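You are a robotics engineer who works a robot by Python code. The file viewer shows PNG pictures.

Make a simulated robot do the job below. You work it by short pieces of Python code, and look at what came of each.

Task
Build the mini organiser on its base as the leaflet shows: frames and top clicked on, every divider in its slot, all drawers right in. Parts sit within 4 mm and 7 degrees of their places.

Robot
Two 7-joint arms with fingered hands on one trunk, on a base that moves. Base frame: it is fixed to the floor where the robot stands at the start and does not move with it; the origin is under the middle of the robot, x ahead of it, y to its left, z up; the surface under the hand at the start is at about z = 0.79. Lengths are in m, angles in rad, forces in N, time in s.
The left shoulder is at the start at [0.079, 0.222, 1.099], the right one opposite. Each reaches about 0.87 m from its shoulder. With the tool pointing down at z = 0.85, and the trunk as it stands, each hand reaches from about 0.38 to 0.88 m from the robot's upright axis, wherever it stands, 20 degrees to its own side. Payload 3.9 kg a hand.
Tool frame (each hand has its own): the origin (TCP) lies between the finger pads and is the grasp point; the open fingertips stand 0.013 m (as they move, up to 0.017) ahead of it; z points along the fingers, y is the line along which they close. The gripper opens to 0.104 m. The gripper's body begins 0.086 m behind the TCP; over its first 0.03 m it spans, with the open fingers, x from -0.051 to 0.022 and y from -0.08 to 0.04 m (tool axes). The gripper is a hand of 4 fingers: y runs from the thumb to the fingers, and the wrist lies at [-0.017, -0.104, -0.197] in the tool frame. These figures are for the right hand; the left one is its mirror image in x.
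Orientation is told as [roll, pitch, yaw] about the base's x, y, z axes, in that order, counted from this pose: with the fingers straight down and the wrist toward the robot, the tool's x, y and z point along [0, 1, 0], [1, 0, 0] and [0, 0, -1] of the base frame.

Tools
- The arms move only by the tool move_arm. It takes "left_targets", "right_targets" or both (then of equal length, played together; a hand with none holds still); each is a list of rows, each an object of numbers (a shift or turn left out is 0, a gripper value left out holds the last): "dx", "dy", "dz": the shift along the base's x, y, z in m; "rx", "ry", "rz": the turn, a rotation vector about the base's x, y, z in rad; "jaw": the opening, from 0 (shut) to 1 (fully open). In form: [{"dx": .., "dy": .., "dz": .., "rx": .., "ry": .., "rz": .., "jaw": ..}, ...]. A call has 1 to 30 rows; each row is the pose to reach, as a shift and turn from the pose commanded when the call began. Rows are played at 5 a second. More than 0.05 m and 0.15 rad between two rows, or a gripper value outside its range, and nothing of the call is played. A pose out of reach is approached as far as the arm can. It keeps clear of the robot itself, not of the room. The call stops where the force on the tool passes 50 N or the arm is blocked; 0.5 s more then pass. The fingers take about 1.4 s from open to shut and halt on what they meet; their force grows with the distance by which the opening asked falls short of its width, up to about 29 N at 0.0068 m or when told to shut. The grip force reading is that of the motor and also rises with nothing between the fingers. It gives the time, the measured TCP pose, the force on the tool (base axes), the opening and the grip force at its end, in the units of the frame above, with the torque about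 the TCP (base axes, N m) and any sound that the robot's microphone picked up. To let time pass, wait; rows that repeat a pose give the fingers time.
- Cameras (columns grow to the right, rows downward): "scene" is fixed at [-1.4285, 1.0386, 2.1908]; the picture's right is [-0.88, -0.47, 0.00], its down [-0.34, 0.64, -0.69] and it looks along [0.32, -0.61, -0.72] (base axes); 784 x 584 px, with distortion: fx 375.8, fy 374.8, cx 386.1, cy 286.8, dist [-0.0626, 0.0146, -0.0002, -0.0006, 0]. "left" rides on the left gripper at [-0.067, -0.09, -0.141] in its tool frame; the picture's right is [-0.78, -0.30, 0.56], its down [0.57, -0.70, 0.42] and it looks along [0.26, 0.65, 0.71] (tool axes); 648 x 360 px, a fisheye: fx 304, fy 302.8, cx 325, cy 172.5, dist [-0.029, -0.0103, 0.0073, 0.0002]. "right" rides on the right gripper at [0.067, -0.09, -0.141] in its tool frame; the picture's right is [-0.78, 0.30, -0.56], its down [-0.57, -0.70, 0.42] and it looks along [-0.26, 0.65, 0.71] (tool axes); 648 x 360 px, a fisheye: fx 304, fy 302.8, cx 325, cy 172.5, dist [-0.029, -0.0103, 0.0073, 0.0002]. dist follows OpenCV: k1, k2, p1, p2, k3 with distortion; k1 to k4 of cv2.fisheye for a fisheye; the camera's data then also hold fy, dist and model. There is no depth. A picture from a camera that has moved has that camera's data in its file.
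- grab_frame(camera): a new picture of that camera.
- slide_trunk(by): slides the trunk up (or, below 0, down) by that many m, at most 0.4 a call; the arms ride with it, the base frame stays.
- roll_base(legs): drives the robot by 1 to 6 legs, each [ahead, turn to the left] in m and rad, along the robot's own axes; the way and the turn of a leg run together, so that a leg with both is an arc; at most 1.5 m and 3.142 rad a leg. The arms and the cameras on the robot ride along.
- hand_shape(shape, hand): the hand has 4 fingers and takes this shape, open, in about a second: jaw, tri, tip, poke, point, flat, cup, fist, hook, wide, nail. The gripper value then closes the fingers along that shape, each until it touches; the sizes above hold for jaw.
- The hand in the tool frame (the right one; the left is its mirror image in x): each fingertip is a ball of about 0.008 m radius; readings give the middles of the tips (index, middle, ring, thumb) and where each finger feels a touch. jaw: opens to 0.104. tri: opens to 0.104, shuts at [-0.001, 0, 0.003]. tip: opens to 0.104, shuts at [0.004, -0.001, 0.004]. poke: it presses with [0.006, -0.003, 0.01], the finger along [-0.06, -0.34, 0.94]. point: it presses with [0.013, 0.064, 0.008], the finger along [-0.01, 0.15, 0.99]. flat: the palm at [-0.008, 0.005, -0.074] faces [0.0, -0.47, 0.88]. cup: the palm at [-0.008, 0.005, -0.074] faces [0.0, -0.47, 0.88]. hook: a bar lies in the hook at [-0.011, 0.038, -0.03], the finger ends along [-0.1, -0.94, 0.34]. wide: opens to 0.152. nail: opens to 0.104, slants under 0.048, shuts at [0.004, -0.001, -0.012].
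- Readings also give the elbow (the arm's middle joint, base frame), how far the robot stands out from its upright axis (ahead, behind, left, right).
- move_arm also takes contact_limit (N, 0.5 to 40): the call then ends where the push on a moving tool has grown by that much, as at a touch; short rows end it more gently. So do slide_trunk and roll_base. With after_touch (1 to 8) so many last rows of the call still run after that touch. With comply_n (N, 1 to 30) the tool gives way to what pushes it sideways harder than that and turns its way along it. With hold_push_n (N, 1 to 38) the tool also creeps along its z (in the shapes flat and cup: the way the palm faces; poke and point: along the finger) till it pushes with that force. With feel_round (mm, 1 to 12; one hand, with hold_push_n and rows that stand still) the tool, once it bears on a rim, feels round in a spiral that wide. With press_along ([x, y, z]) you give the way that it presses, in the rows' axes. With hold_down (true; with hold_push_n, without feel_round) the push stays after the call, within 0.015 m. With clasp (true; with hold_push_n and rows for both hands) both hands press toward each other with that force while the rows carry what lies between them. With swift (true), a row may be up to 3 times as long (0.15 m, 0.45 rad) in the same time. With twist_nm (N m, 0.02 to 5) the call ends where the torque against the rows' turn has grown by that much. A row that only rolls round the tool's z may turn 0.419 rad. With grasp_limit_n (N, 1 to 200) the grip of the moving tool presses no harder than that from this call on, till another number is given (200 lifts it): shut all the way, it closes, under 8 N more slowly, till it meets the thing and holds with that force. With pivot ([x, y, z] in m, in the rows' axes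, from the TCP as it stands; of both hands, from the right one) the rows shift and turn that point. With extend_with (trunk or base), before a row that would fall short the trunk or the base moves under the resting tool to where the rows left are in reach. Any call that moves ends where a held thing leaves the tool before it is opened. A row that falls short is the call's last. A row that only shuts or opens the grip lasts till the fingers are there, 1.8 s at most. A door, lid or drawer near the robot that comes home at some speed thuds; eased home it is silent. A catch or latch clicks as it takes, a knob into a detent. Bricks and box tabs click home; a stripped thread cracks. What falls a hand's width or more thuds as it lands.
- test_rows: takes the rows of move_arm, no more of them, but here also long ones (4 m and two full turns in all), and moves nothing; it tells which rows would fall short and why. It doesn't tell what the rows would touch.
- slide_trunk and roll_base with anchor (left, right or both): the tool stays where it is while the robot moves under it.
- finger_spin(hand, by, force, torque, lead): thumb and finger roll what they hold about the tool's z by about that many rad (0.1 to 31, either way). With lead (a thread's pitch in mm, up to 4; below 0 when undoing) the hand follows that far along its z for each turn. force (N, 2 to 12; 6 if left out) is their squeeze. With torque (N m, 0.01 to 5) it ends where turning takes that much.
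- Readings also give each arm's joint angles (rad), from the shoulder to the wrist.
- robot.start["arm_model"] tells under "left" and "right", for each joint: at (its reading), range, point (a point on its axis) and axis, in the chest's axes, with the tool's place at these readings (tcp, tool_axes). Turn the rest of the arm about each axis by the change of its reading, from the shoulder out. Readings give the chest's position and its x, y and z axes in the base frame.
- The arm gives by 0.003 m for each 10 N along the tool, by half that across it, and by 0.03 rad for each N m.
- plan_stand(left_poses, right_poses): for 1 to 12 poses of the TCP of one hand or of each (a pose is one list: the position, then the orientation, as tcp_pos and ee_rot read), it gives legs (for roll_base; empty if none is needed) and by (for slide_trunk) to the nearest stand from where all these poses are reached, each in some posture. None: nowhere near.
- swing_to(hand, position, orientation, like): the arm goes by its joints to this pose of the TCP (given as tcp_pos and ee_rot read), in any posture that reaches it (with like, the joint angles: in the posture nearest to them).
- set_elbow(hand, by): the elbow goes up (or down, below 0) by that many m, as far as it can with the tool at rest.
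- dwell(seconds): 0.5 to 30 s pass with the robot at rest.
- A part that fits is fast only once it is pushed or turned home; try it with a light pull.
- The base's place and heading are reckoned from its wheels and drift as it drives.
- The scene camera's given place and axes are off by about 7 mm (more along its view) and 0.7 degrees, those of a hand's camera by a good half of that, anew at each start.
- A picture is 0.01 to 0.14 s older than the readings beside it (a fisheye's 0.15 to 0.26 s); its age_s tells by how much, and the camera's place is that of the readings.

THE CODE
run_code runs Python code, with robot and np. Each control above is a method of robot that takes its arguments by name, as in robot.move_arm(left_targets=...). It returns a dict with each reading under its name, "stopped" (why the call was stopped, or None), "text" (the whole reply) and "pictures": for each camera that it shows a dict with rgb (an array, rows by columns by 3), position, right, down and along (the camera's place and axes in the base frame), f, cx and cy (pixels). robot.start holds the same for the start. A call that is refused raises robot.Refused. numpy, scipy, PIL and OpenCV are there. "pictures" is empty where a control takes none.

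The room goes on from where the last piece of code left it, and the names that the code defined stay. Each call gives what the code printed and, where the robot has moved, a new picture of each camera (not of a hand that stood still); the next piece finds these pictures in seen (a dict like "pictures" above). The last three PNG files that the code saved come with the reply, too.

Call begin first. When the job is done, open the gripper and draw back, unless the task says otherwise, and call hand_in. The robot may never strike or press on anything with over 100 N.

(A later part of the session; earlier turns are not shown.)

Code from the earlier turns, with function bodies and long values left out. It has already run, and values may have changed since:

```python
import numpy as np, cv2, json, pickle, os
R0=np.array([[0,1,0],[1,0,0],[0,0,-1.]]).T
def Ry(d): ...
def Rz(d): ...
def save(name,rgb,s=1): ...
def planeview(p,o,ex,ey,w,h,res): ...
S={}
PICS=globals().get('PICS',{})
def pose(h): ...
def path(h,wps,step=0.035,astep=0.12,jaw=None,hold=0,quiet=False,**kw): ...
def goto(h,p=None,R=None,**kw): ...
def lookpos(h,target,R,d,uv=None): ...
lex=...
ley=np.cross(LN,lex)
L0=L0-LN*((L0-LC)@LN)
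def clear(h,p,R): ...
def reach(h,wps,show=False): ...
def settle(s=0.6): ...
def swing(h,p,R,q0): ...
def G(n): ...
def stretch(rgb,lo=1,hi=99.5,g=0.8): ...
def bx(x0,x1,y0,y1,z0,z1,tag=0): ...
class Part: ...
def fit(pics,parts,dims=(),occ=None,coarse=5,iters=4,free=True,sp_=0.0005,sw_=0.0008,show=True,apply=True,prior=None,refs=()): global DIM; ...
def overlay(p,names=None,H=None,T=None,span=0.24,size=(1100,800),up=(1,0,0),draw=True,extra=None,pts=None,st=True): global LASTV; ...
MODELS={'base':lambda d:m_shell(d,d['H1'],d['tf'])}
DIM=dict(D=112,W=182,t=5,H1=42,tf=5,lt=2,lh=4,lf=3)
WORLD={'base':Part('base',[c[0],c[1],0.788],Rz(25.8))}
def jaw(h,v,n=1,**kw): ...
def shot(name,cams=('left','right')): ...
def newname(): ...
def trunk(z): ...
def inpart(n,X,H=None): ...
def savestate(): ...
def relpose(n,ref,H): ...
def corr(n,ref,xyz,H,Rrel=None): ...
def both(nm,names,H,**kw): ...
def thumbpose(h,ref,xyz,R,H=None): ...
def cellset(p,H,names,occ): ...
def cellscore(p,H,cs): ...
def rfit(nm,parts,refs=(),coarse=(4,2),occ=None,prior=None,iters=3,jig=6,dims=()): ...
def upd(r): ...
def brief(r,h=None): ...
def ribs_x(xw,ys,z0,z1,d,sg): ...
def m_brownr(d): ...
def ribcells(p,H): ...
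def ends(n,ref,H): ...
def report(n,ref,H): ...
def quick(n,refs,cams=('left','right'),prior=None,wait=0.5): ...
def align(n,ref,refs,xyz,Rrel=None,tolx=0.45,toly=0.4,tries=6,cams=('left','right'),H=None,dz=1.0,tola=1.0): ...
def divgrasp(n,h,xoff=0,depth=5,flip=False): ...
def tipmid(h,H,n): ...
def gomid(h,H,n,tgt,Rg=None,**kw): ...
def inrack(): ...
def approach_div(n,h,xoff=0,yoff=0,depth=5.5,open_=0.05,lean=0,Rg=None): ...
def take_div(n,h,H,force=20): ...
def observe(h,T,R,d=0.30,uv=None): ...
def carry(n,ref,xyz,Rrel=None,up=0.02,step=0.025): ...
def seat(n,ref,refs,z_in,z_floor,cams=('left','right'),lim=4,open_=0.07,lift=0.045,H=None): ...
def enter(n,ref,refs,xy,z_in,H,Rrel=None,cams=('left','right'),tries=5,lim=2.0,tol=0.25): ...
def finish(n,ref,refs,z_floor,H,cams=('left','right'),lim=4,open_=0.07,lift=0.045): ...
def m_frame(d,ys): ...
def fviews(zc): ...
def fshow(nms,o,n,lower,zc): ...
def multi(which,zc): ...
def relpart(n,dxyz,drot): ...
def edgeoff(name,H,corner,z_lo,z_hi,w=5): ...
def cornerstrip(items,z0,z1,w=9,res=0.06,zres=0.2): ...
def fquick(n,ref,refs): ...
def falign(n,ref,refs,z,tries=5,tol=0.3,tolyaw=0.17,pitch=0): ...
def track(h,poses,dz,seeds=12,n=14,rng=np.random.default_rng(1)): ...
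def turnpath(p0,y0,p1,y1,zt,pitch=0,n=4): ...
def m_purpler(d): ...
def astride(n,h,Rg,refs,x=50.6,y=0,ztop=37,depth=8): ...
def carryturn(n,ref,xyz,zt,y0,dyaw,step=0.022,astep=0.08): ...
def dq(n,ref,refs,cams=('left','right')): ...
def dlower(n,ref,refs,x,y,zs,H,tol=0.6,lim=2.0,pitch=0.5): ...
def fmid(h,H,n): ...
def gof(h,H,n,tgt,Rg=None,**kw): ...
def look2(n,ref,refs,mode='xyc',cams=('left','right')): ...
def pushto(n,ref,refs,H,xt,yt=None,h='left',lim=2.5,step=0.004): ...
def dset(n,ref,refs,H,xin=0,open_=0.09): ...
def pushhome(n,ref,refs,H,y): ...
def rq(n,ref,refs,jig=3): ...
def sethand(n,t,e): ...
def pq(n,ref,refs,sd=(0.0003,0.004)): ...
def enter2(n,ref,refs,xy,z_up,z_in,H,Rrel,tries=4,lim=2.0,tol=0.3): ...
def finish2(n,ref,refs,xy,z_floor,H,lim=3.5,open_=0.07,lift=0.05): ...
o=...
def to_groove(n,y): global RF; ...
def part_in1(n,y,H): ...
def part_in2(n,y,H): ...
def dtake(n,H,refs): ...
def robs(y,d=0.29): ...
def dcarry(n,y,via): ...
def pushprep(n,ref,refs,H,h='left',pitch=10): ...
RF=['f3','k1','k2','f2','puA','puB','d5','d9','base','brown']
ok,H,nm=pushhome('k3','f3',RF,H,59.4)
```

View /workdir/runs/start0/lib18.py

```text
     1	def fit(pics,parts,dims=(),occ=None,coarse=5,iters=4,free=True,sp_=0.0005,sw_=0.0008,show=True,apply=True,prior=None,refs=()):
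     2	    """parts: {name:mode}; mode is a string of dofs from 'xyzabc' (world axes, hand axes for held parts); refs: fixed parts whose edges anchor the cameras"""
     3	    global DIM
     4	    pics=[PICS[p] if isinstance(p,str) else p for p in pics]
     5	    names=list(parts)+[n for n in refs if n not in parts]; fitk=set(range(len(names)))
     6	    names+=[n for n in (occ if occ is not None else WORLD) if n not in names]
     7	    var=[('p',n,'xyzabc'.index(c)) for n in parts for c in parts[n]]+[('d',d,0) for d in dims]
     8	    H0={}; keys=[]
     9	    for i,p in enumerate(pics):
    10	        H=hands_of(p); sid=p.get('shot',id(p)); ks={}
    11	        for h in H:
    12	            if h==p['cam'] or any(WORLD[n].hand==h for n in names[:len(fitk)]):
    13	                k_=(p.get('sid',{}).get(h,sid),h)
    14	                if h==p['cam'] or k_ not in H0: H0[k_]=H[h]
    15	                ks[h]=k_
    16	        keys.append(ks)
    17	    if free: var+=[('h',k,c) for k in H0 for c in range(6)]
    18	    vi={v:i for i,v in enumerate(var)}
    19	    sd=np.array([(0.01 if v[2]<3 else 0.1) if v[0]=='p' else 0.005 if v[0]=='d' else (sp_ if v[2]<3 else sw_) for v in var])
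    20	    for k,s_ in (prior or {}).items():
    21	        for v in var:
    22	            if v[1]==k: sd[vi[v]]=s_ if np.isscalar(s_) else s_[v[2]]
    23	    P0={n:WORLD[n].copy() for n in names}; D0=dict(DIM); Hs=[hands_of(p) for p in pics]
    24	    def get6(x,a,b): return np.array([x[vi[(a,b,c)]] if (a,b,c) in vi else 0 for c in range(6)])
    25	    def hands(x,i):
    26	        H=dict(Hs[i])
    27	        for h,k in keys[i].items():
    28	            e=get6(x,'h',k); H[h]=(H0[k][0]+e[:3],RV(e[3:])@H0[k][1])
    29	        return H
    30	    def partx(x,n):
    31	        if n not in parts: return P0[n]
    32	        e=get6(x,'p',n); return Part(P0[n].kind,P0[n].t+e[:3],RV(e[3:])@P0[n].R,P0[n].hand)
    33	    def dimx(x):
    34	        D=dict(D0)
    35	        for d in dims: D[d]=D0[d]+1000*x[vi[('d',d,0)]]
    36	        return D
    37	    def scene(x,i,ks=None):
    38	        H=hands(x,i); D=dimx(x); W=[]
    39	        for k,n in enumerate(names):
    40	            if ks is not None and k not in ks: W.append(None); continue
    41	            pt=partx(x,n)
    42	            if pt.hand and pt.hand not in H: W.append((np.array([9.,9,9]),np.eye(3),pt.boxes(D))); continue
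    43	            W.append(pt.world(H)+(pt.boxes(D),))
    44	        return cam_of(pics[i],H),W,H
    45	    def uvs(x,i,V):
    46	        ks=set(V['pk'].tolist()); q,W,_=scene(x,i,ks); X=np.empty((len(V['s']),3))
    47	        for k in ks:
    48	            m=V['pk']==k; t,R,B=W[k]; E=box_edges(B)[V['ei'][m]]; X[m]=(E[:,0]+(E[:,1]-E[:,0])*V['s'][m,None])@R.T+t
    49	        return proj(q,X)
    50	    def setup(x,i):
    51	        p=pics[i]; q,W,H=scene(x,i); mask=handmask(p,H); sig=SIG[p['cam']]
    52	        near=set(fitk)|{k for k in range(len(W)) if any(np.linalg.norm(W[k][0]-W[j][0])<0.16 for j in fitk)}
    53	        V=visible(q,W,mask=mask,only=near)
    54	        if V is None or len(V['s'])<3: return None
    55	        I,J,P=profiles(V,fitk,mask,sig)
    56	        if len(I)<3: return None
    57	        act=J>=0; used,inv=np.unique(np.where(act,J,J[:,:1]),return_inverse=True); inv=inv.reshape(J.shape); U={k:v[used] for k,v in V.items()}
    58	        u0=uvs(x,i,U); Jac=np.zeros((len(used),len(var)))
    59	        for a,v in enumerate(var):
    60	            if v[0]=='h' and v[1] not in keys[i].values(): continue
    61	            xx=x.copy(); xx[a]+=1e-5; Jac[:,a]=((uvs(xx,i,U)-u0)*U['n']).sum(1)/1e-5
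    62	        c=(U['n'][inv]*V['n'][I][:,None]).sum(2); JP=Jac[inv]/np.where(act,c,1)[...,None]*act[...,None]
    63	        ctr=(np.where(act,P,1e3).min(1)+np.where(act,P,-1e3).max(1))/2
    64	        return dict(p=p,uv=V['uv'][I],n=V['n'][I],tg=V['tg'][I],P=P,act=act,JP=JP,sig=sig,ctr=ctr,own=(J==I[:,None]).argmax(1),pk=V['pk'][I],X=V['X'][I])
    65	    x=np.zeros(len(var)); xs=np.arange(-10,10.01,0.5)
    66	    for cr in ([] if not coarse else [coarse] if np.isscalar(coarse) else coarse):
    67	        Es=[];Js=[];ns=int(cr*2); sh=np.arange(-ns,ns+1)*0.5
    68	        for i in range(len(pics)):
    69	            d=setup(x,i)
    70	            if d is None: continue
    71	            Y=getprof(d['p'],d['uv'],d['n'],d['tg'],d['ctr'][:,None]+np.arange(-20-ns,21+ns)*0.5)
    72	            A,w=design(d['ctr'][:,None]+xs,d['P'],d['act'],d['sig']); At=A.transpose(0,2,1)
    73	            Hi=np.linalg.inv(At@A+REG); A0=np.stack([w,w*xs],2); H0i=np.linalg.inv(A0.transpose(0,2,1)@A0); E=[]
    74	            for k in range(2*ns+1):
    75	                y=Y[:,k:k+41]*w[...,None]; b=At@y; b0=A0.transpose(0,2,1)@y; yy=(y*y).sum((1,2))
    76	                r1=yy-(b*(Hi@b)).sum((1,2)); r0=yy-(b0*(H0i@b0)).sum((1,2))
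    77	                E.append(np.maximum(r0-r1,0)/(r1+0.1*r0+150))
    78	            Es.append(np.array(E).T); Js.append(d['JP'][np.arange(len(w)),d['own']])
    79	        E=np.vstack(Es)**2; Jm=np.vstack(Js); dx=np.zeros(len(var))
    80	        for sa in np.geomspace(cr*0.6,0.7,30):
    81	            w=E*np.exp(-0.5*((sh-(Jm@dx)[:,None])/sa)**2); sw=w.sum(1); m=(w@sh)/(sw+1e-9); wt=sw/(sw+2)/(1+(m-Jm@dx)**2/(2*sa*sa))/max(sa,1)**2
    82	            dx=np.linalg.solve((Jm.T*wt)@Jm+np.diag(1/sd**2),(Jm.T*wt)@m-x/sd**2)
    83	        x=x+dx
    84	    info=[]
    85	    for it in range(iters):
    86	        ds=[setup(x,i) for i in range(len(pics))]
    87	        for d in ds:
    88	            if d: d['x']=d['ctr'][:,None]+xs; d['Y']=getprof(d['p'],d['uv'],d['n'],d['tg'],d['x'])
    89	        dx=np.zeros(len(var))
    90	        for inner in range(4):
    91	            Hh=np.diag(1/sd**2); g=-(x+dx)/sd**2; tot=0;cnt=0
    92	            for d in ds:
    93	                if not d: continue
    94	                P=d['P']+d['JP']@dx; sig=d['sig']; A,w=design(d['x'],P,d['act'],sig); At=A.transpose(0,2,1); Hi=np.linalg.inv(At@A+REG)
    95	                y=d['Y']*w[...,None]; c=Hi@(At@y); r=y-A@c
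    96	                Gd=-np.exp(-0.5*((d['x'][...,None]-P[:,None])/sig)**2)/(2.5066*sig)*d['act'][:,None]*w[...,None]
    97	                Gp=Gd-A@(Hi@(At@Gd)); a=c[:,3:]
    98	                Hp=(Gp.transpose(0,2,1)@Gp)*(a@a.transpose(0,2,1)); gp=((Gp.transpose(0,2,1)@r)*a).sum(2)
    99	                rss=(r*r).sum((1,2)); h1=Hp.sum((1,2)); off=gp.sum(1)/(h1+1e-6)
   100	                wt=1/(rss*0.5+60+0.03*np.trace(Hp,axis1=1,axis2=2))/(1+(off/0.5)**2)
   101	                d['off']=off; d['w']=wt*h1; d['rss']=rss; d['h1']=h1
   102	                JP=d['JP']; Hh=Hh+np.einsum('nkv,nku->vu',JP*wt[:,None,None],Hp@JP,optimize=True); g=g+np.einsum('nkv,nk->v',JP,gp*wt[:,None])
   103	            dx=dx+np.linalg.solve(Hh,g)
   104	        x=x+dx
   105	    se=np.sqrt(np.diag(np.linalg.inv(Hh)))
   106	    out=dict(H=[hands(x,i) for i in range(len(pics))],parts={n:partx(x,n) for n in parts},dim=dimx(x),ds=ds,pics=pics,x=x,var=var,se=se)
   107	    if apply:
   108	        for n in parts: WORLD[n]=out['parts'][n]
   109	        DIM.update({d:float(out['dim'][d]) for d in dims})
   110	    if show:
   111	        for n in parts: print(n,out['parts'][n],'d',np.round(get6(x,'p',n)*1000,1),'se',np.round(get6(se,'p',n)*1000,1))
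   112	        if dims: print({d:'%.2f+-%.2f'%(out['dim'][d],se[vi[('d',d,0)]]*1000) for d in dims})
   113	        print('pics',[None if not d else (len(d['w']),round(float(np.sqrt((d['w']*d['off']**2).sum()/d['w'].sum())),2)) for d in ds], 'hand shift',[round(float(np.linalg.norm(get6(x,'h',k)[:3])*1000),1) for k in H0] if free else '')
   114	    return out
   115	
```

```python
import inspect
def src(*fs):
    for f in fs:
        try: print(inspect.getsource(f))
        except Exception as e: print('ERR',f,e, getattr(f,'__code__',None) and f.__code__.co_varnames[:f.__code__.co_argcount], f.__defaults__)
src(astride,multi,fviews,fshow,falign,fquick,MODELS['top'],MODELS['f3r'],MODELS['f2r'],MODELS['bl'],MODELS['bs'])
```

```text
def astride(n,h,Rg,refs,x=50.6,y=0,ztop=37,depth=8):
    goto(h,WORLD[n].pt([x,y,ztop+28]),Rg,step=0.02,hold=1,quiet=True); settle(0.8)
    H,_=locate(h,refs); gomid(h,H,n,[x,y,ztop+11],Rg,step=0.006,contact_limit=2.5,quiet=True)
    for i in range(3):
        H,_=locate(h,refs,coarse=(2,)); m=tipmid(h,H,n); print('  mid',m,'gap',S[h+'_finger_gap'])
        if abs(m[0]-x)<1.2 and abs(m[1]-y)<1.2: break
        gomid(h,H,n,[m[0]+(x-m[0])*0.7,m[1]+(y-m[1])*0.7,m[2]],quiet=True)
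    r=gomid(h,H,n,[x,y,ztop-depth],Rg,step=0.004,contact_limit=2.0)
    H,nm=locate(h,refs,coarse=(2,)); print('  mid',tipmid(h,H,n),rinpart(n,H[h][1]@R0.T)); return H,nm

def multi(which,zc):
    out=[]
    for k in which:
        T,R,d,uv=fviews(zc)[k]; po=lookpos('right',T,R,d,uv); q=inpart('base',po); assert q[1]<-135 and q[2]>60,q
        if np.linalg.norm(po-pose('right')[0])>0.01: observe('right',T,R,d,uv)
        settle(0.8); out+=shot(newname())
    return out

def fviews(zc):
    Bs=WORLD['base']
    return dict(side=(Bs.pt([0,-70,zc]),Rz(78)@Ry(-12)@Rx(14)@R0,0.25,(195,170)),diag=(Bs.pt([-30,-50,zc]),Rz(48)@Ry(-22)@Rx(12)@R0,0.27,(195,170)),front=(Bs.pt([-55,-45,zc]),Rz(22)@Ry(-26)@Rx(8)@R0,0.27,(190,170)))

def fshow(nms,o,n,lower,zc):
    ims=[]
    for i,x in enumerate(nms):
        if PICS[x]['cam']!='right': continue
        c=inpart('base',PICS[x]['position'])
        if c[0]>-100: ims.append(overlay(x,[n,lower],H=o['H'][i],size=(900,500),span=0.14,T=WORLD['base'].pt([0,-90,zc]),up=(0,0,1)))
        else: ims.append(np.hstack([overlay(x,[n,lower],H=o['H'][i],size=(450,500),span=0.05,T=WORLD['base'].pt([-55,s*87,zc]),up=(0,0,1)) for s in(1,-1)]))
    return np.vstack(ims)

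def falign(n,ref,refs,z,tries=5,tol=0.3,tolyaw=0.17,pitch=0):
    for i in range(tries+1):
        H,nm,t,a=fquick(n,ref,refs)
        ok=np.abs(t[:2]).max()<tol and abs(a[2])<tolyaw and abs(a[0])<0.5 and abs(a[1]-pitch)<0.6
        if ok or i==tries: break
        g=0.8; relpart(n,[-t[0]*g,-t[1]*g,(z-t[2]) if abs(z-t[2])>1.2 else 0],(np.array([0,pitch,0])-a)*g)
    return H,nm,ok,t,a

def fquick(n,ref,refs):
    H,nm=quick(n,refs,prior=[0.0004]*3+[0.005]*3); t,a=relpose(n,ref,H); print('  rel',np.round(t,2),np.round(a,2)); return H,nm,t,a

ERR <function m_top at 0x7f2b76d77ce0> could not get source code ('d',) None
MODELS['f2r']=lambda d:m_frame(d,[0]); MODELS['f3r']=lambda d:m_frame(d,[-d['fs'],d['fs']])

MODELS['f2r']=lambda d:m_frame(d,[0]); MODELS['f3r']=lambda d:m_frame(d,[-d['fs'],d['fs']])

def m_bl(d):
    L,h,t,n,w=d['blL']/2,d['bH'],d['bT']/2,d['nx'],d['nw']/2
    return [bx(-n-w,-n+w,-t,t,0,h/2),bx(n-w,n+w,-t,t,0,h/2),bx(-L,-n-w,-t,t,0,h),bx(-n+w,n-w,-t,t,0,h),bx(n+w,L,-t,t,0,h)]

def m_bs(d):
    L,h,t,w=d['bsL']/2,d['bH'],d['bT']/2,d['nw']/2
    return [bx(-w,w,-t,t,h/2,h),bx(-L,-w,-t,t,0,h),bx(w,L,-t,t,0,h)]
at 1185 s; pictures: none, as the robot has not moved
```

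```python
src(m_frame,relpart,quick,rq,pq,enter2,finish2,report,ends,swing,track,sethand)
print(MODELS['top'](DIM))
print([k for k in PICS if not k.startswith('x')])
```

```text
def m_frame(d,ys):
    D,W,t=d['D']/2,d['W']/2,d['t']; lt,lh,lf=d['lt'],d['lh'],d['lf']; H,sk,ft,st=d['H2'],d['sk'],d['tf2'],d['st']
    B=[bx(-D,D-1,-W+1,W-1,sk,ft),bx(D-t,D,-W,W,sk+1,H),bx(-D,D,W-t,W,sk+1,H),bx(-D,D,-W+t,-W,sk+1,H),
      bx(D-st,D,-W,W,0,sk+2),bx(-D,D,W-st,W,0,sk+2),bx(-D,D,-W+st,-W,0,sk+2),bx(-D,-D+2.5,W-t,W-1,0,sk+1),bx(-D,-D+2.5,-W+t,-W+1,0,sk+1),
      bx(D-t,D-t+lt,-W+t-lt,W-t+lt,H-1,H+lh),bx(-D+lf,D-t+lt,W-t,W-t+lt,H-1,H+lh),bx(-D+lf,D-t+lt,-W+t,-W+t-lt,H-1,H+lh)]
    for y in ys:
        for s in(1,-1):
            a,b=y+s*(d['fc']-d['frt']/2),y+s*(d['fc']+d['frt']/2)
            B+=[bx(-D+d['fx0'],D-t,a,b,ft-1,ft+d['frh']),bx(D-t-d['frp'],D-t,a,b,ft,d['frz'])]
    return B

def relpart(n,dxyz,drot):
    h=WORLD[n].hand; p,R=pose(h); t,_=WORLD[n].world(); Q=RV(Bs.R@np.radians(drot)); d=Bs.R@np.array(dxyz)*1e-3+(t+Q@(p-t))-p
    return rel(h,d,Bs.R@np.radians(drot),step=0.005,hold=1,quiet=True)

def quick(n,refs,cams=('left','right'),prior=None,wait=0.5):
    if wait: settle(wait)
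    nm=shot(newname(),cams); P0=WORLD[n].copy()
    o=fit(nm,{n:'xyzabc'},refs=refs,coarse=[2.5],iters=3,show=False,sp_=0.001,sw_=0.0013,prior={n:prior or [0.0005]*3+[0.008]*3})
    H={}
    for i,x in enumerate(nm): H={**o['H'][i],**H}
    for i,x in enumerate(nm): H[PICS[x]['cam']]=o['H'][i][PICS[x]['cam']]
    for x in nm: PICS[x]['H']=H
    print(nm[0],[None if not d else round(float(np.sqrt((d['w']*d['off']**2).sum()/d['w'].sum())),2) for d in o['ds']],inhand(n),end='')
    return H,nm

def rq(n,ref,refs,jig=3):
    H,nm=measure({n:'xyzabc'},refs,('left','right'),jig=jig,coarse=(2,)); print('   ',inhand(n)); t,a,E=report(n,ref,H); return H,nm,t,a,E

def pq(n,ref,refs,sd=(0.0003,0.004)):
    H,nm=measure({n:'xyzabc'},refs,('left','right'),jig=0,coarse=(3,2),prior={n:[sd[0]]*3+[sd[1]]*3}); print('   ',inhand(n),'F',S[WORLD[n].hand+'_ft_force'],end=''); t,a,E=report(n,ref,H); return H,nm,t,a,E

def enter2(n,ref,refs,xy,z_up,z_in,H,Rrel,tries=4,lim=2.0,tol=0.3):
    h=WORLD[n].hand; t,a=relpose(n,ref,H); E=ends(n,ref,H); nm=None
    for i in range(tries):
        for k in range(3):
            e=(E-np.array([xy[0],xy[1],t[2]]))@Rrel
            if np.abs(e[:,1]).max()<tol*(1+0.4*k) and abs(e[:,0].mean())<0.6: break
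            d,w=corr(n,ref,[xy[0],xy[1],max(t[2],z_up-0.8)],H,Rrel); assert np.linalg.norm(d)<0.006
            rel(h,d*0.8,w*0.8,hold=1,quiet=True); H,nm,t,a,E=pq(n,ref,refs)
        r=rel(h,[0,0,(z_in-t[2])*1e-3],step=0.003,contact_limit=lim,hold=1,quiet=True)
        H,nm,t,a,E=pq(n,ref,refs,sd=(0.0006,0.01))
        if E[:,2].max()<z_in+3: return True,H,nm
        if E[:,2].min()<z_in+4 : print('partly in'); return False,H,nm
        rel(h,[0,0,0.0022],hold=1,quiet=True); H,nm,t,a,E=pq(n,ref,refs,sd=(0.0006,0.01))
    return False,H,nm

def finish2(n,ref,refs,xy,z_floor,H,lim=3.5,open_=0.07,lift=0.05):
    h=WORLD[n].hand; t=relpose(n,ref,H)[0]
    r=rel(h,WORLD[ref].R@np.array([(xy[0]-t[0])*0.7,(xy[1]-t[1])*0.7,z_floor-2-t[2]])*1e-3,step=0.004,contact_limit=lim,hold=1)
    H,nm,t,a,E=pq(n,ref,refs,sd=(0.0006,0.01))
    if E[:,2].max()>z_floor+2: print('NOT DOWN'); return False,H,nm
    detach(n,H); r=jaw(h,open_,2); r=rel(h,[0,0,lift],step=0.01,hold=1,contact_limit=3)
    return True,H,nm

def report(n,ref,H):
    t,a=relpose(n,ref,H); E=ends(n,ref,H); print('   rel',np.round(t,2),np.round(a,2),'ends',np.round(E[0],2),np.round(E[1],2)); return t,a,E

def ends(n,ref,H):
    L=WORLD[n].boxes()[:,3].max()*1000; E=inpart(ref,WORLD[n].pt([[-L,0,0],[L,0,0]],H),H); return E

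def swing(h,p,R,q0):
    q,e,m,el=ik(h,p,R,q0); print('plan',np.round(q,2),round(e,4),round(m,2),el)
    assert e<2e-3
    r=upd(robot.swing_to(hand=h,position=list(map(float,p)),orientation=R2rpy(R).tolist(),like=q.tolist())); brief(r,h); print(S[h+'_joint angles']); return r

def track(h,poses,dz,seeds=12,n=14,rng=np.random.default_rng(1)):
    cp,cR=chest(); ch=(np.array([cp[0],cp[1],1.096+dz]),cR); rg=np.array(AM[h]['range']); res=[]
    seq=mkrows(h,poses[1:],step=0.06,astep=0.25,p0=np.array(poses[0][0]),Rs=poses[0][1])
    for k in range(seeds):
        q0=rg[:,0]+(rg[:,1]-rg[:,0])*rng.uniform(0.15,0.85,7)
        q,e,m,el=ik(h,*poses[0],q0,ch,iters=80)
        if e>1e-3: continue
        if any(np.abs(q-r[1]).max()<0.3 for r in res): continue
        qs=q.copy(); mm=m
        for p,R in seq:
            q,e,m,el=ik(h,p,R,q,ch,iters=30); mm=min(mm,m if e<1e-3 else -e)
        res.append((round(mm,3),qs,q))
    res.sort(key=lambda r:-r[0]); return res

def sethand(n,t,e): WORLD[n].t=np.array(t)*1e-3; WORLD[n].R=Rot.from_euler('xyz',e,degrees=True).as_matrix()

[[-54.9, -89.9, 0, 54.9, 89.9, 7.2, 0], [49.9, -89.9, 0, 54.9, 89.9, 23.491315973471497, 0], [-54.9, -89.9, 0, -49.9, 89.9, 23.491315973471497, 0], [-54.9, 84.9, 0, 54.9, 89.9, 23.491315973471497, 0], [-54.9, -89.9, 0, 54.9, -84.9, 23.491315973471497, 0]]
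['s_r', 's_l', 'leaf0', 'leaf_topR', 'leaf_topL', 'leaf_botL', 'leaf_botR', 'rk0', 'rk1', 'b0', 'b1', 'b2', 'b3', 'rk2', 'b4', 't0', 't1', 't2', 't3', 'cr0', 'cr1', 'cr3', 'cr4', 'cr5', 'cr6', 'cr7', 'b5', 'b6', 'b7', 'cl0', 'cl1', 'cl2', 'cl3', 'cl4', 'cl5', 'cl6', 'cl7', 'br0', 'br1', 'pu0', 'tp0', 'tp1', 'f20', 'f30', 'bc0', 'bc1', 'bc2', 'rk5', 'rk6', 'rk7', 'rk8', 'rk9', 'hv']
at 1185 s; pictures: none, as the robot has not moved
```

```python
def leafview(n,res=0.0003):
    q=G(n); return planeview(q,L0,lex,ley,0.42,0.31,res)
ims=[leafview('leaf_botR'),leafview('leaf_botL')]
save('a.png',stretch(ims[0][::-1] if False else ims[0]))
save('b.png',stretch(ims[1]))
save('c.png',np.hstack([overlay('tp0',['top'],size=(780,600),span=0.26,draw=False),overlay('tp1',['top'],size=(780,600),span=0.26,draw=False)]))
```

```text
at 1185 s; pictures: a.png, b.png, c.png
```

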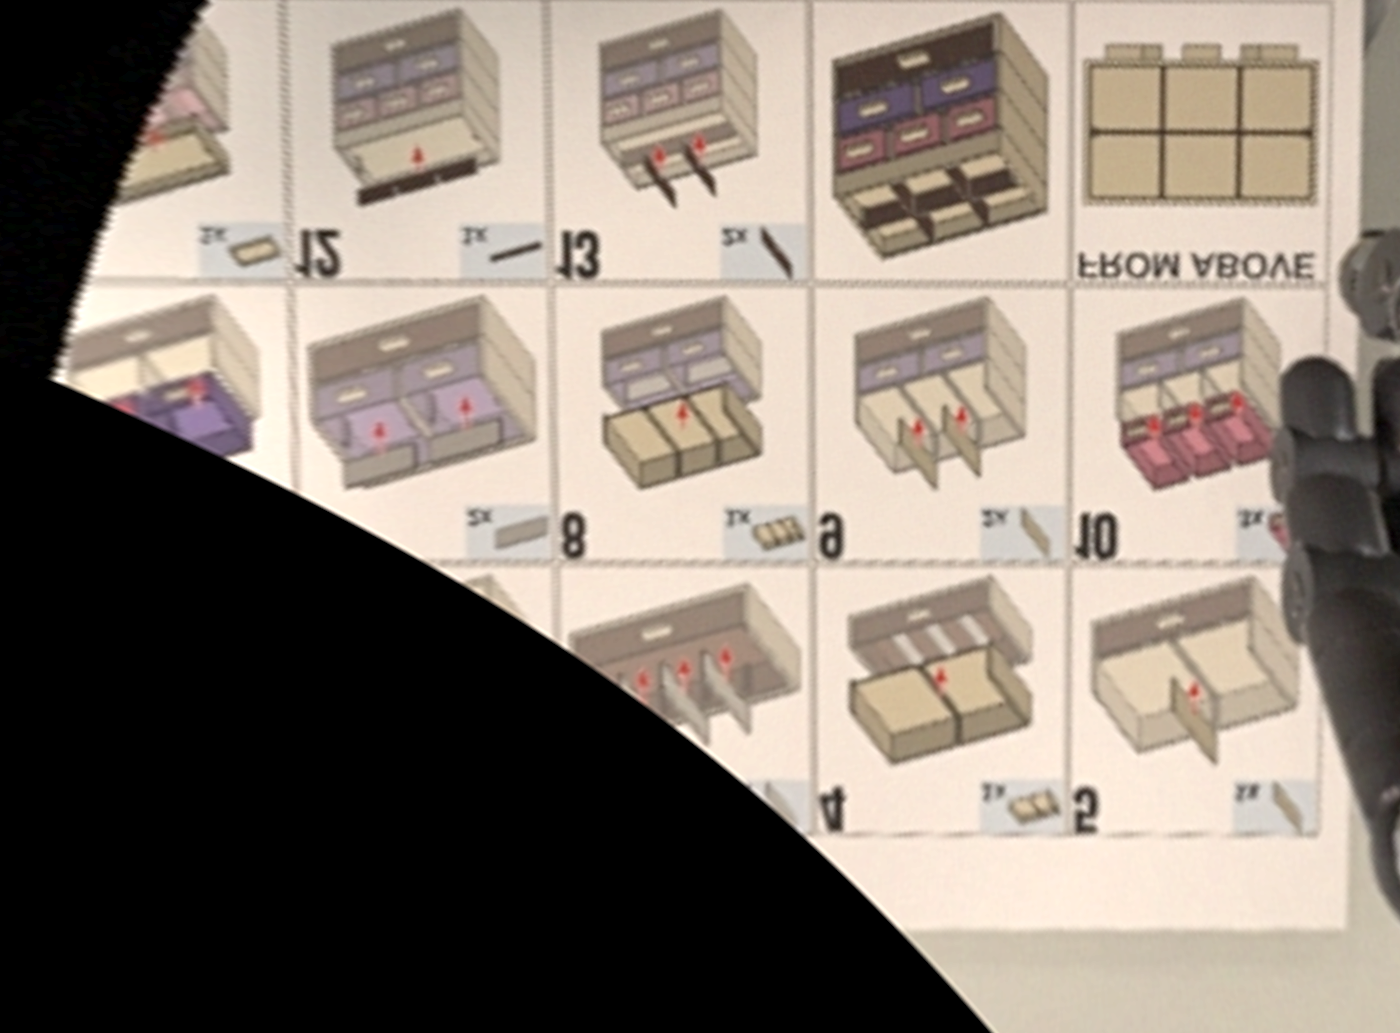

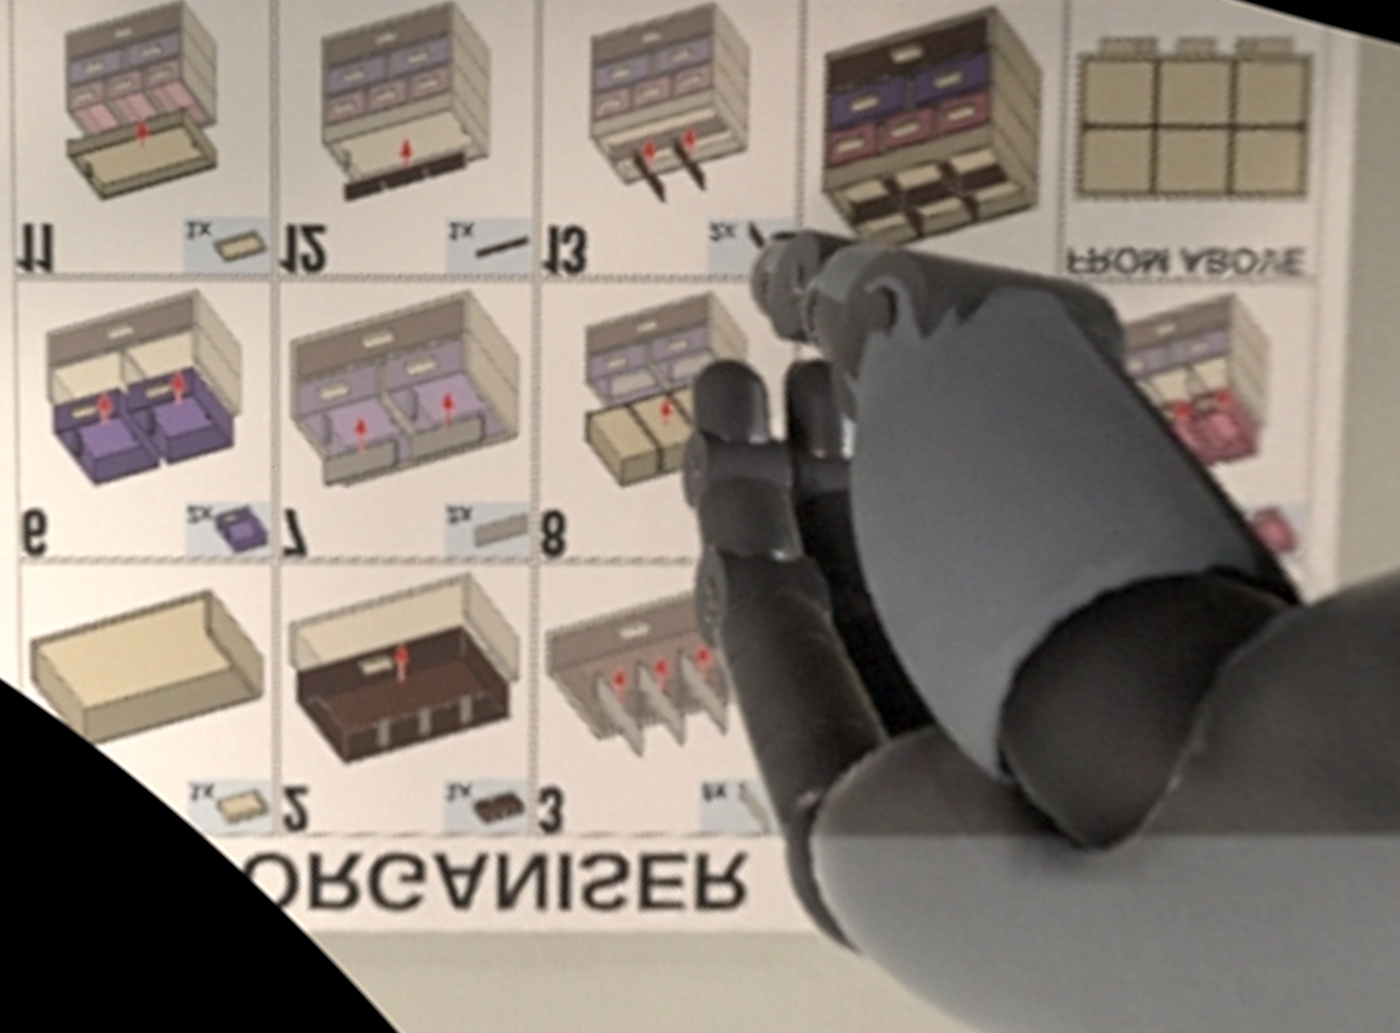

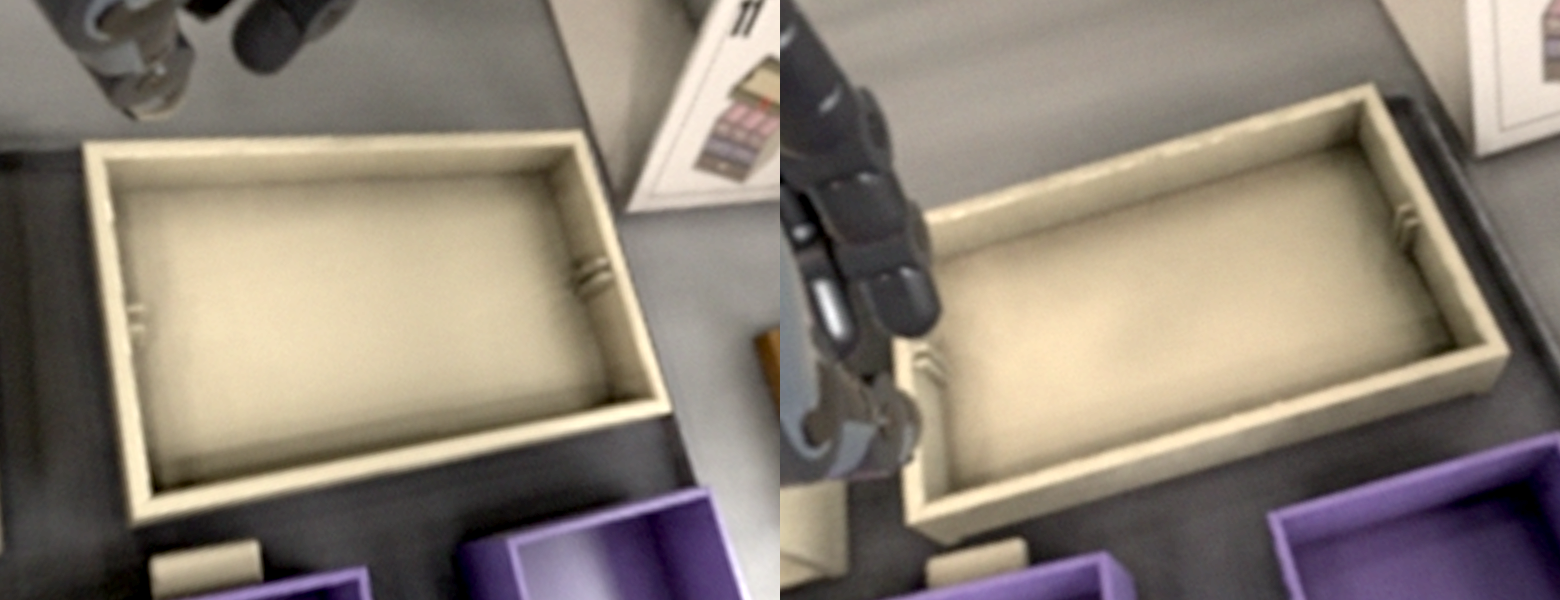

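```python
WORLD['k3']=Part(WORLD['k3'].kind,WORLD['f3'].pt([-2.0,59.2,7.2]),WORLD['f3'].R)
for n in ['k1','k2','k3']: print(n,WORLD[n],inpart('f3',WORLD[n].t))
DIM.update(H5=29.6,tf5=7.2,tc=2.65,trt=2.0,trp=5.0,trz=27.0,t5=5.0)
def m_topr(d):
    D,W,t=d['D']/2,d['W']/2,d['t5']; H,sk,ft,st=d['H5'],d['sk'],d['tf5'],d['st']
    B=[bx(-D,D-1,-W+1,W-1,sk,ft),bx(D-t,D,-W,W,sk+1,H),bx(-D,-D+t,-W,W,sk+1,H),bx(-D,D,W-t,W,sk+1,H),bx(-D,D,-W+t,-W,sk+1,H),
      bx(D-st,D,-W,W,0,sk+2),bx(-D,D,W-st,W,0,sk+2),bx(-D,D,-W+st,-W,0,sk+2),bx(-D,-D+2.5,W-t,W-1,0,sk+1),bx(-D,-D+2.5,-W+t,-W+1,0,sk+1)]
    for s in(1,-1):
        for k in(1,-1):
            B.append(bx(k*(d['tc']-d['trt']/2),k*(d['tc']+d['trt']/2),s*(W-t-d['trp']),s*(W-t+1),ft-1,d['trz']))
    return B
MODELS['topr']=m_topr
T0=WORLD['top'].copy(); print(T0)
WORLD['top']=Part('topr',[T0.t[0],T0.t[1],0.7943],T0.R)
savestate()
print(pose('left')[0],pose('right')[0],S['chest position'],S['left_joint angles'],S['right_joint angles'])
T=WORLD['top'].pt([0,0,15])
pL,RL=pose('left')
wps=[(pL+[0,0,0.07],RL),([0.46,0.2,1.05],Rz(-76)@R0),([0.5,0.3,1.02],Rz(0)@R0)]
print(reach('left',wps,True))
for yaw,pit,d in[(-40,-10,0.27),(14,-25,0.27),(-10,-20,0.25),(14,0,0.25),(-60,0,0.25)]:
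    R=Rz(yaw)@Ry(pit)@R0; po=lookpos('left',T,R,d,(435,165)); print(yaw,pit,po,clear('left',po,R))
```

```text
k1 pink t=[493.7 -89.2 888.7] rpy=[ 0.    0.   25.24] [ -2.4  -59.55   7.2 ]
k2 pink t=[468.3 -35.7 888.7] rpy=[ 0.    0.   24.99] [-2.2 -0.3  7.2]
k3 pink t=[442.8  18.1 888.7] rpy=[ 0.    0.   25.59] [-2.  59.2  7.2]
top t=[652.9 350.2 800.4] rpy=[ 0.    0.   13.65]
[ 0.3997 -0.0008  0.9824] [ 0.4053 -0.1499  0.9963] [0.0005, -0.0015, 1.2514] [1.019, 0.668, -0.995, 2.016, 1.705, -1.634, -1.213] [-0.361, 1.607, -0.339, 2.527, 0.136, -0.201, 0.958]
every row is in reach
left 
True
-40 -10 [0.6538 0.4522 0.8894] (np.float64(0.15607652523683616), np.float64(0.8656239221054048))
14 -25 [0.5529 0.4064 0.8699] (np.float64(0.2009607741890054), np.float64(0.8298563544217056))
-10 -20 [0.6051 0.4377 0.8644] (np.float64(0.17809578439771934), np.float64(0.8295400354186705))
14 0 [0.5956 0.4162 0.8824] (np.float64(0.18646380829998108), np.float64(0.8703874712237332))
-60 0 [0.7005 0.4235 0.8824] (np.float64(0.11220986189108852), np.float64(0.8703874712237332))
at 1185 s; pictures: scene
```

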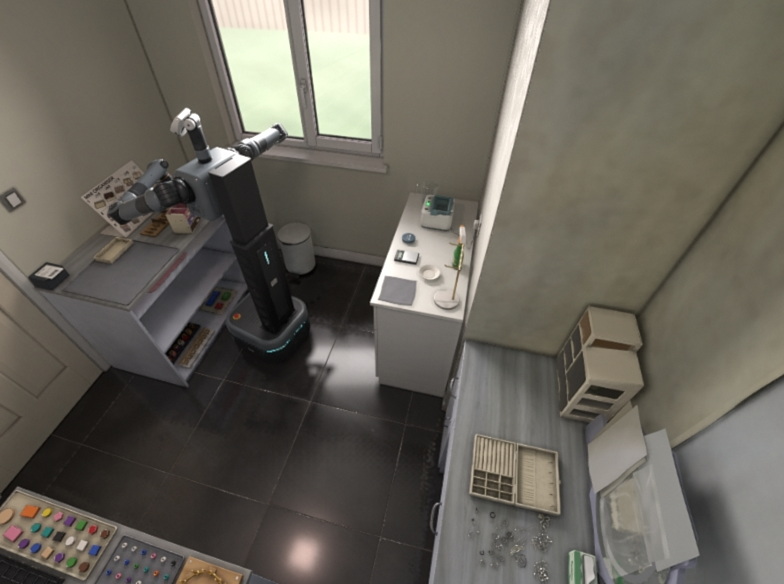

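```python
r=path('left',wps,step=0.035,astep=0.13,hold=1); print(S['left_joint angles'])
pR,RR=pose('right')
wr=[(pR+[-0.0,-0.04,0.07],RR)]
if reach('right',wr): r=path('right',wr,hold=1)
print(S['chest position'])
```

```text
t=1190.0 | l p=[499.2, 300.8, 1019.8] rpy=[-0.1, -0.1, -0.2] F=[-0.3, 0.1, 0.2] gap=43.0 gf=0.0
[0.19, 1.749, -0.471, 2.384, 0.871, -0.869, 1.138]
t=1191.5 | r p=[403.3, -187.7, 1067.1] rpy=[0.2, -22.1, 45.1] F=[0.4, 0.6, -0.8] gap=7.3 gf=0.1
[-0.0, 0.0011, 1.251]
at 1192 s; pictures: scene, right, left
```

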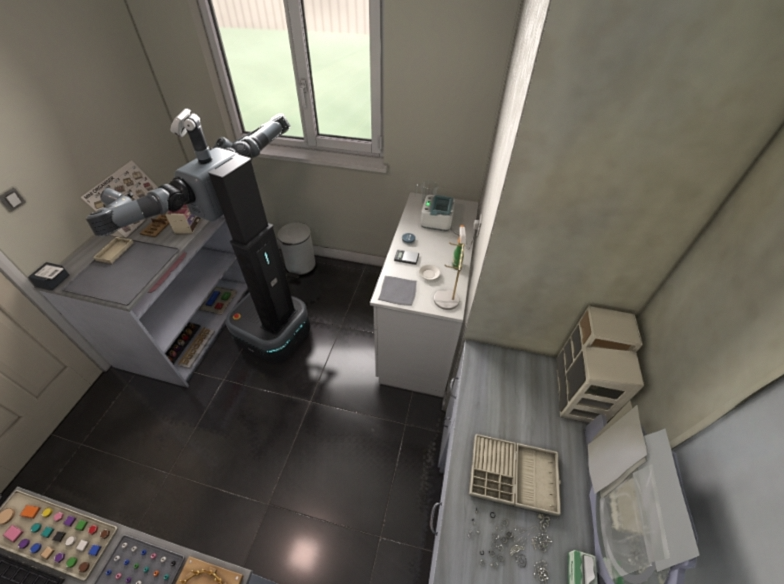

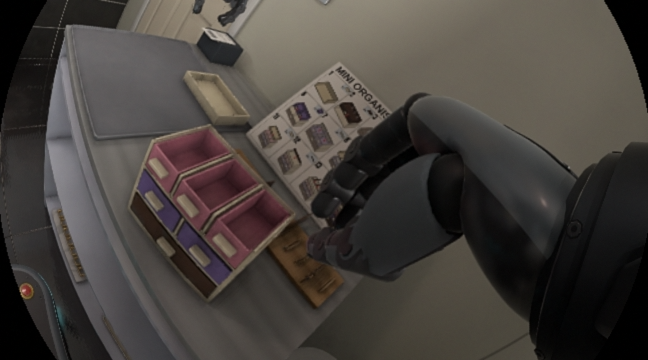

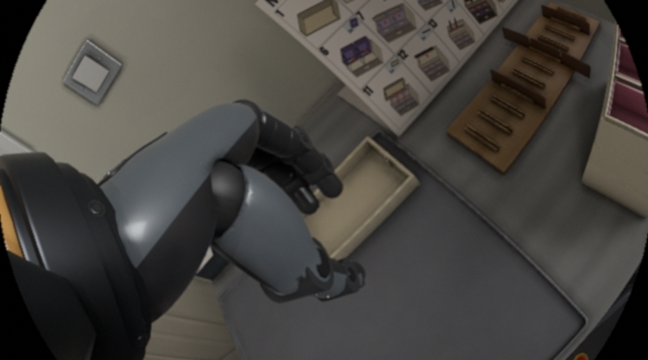

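```python
trunk(0.10)
r=upd(robot.hand_shape(shape='jaw',hand='left')); r=jaw('left',0.16,2); brief(r,'left')
T=WORLD['top'].pt([0,0,15]); tv=[]
for yaw,pit,d in[(10,-28,0.29),(-35,-15,0.27),(0,0,0.27)]:
    R=Rz(yaw)@Ry(pit)@R0; po=lookpos('left',T,R,d,(450,150)); print(po,clear('left',po,R))
    assert clear('left',po,R)[1]>0.835
    if reach('left',[(po,R)]):
        goto('left',po,R,hold=1,quiet=True); settle(0.9); tv+=shot(newname(),('left',))
o=fit(tv,{'top':'xyc'},coarse=[5,3],iters=4,sp_=0.001,sw_=0.0013)
save('a.png',overlay(tv[0],['top'],H=o['H'][0],size=(1400,800),span=0.23,up=(0,0,1),draw=False))
save('b.png',overlay(tv[0],['top'],H=o['H'][0],size=(1400,800),span=0.23,up=(0,0,1)))
save('c.png',np.hstack([overlay(tv[i],['top'],H=o['H'][i],size=(780,600),span=0.23,up=(0,0,1)) for i in(1,2)]))
```

```text
trunk [0.0001, 0.0012, 1.1947] None
t=1196.0 | l p=[499.4, 300.3, 963.7] rpy=[0.0, -0.2, -0.3] F=[0.2, -0.17, -0.16] gap=14.5 gf=0.0
[0.5333 0.4302 0.8722] (np.float64(0.22891055456487014), np.float64(0.8292436818653579))
Traceback (most recent call last):
  File "code196", line 6, in <module>
    assert clear('left',po,R)[1]>0.835
           ^^^^^^^^^^^^^^^^^^^^^^^^^^^
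AssertionError
at 1196 s; pictures: scene, right, left
```

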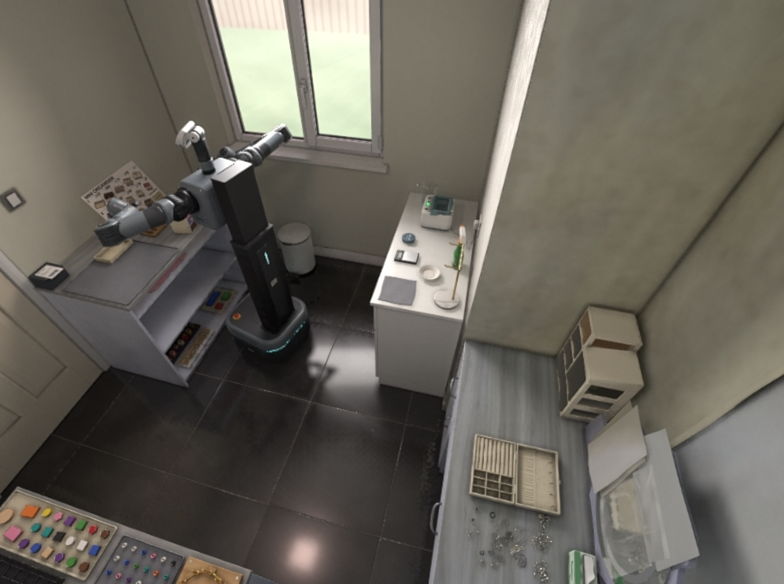

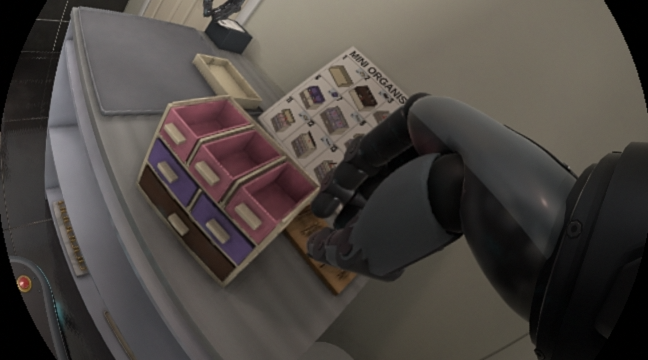

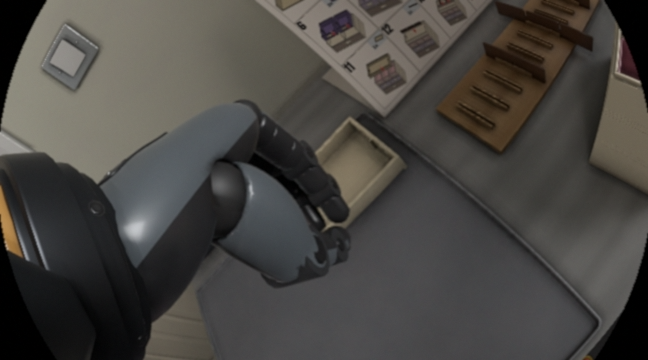

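```python
tv=[]
for yaw,pit,d in[(10,-28,0.29),(-35,-15,0.28),(0,0,0.27)]:
    R=Rz(yaw)@Ry(pit)@R0; po=lookpos('left',T,R,d,(450,150)); print(po,clear('left',po,R))
    assert clear('left',po,R)[1]>0.825
    if reach('left',[(po,R)]):
        goto('left',po,R,hold=1,quiet=True); settle(0.9); tv+=shot(newname(),('left',))
o=fit(tv,{'top':'xyc'},coarse=[5,3],iters=4,sp_=0.001,sw_=0.0013)
save('a.png',overlay(tv[0],['top'],H=o['H'][0],size=(1400,800),span=0.23,up=(0,0,1),draw=False))
save('b.png',overlay(tv[0],['top'],H=o['H'][0],size=(1400,800),span=0.23,up=(0,0,1)))
save('c.png',np.hstack([overlay(tv[i],['top'],H=o['H'][i],size=(780,600),span=0.23,up=(0,0,1)) for i in(1,2)]))
```

```text
[0.5333 0.4302 0.8722] (np.float64(0.22891055456487014), np.float64(0.8292436818653579))
[0.644  0.4766 0.8872] (np.float64(0.18450074610979597), np.float64(0.8577423806062834))
[0.6012 0.4475 0.8968] (np.float64(0.198400151879476), np.float64(0.8847562712562277))
top topr t=[651.8 350.1 794.3] rpy=[ 0.    0.   13.72] d [-1.1 -0.1  0.   0.   0.   1.2] se [0.6 0.6 0.  0.  0.  0.9]
pics [(266, 0.18), (362, 0.2), (373, 0.21)] hand shift [1.2, 0.7, 0.6]
at 1204 s; pictures: scene, left, a.png, b.png, c.png
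```

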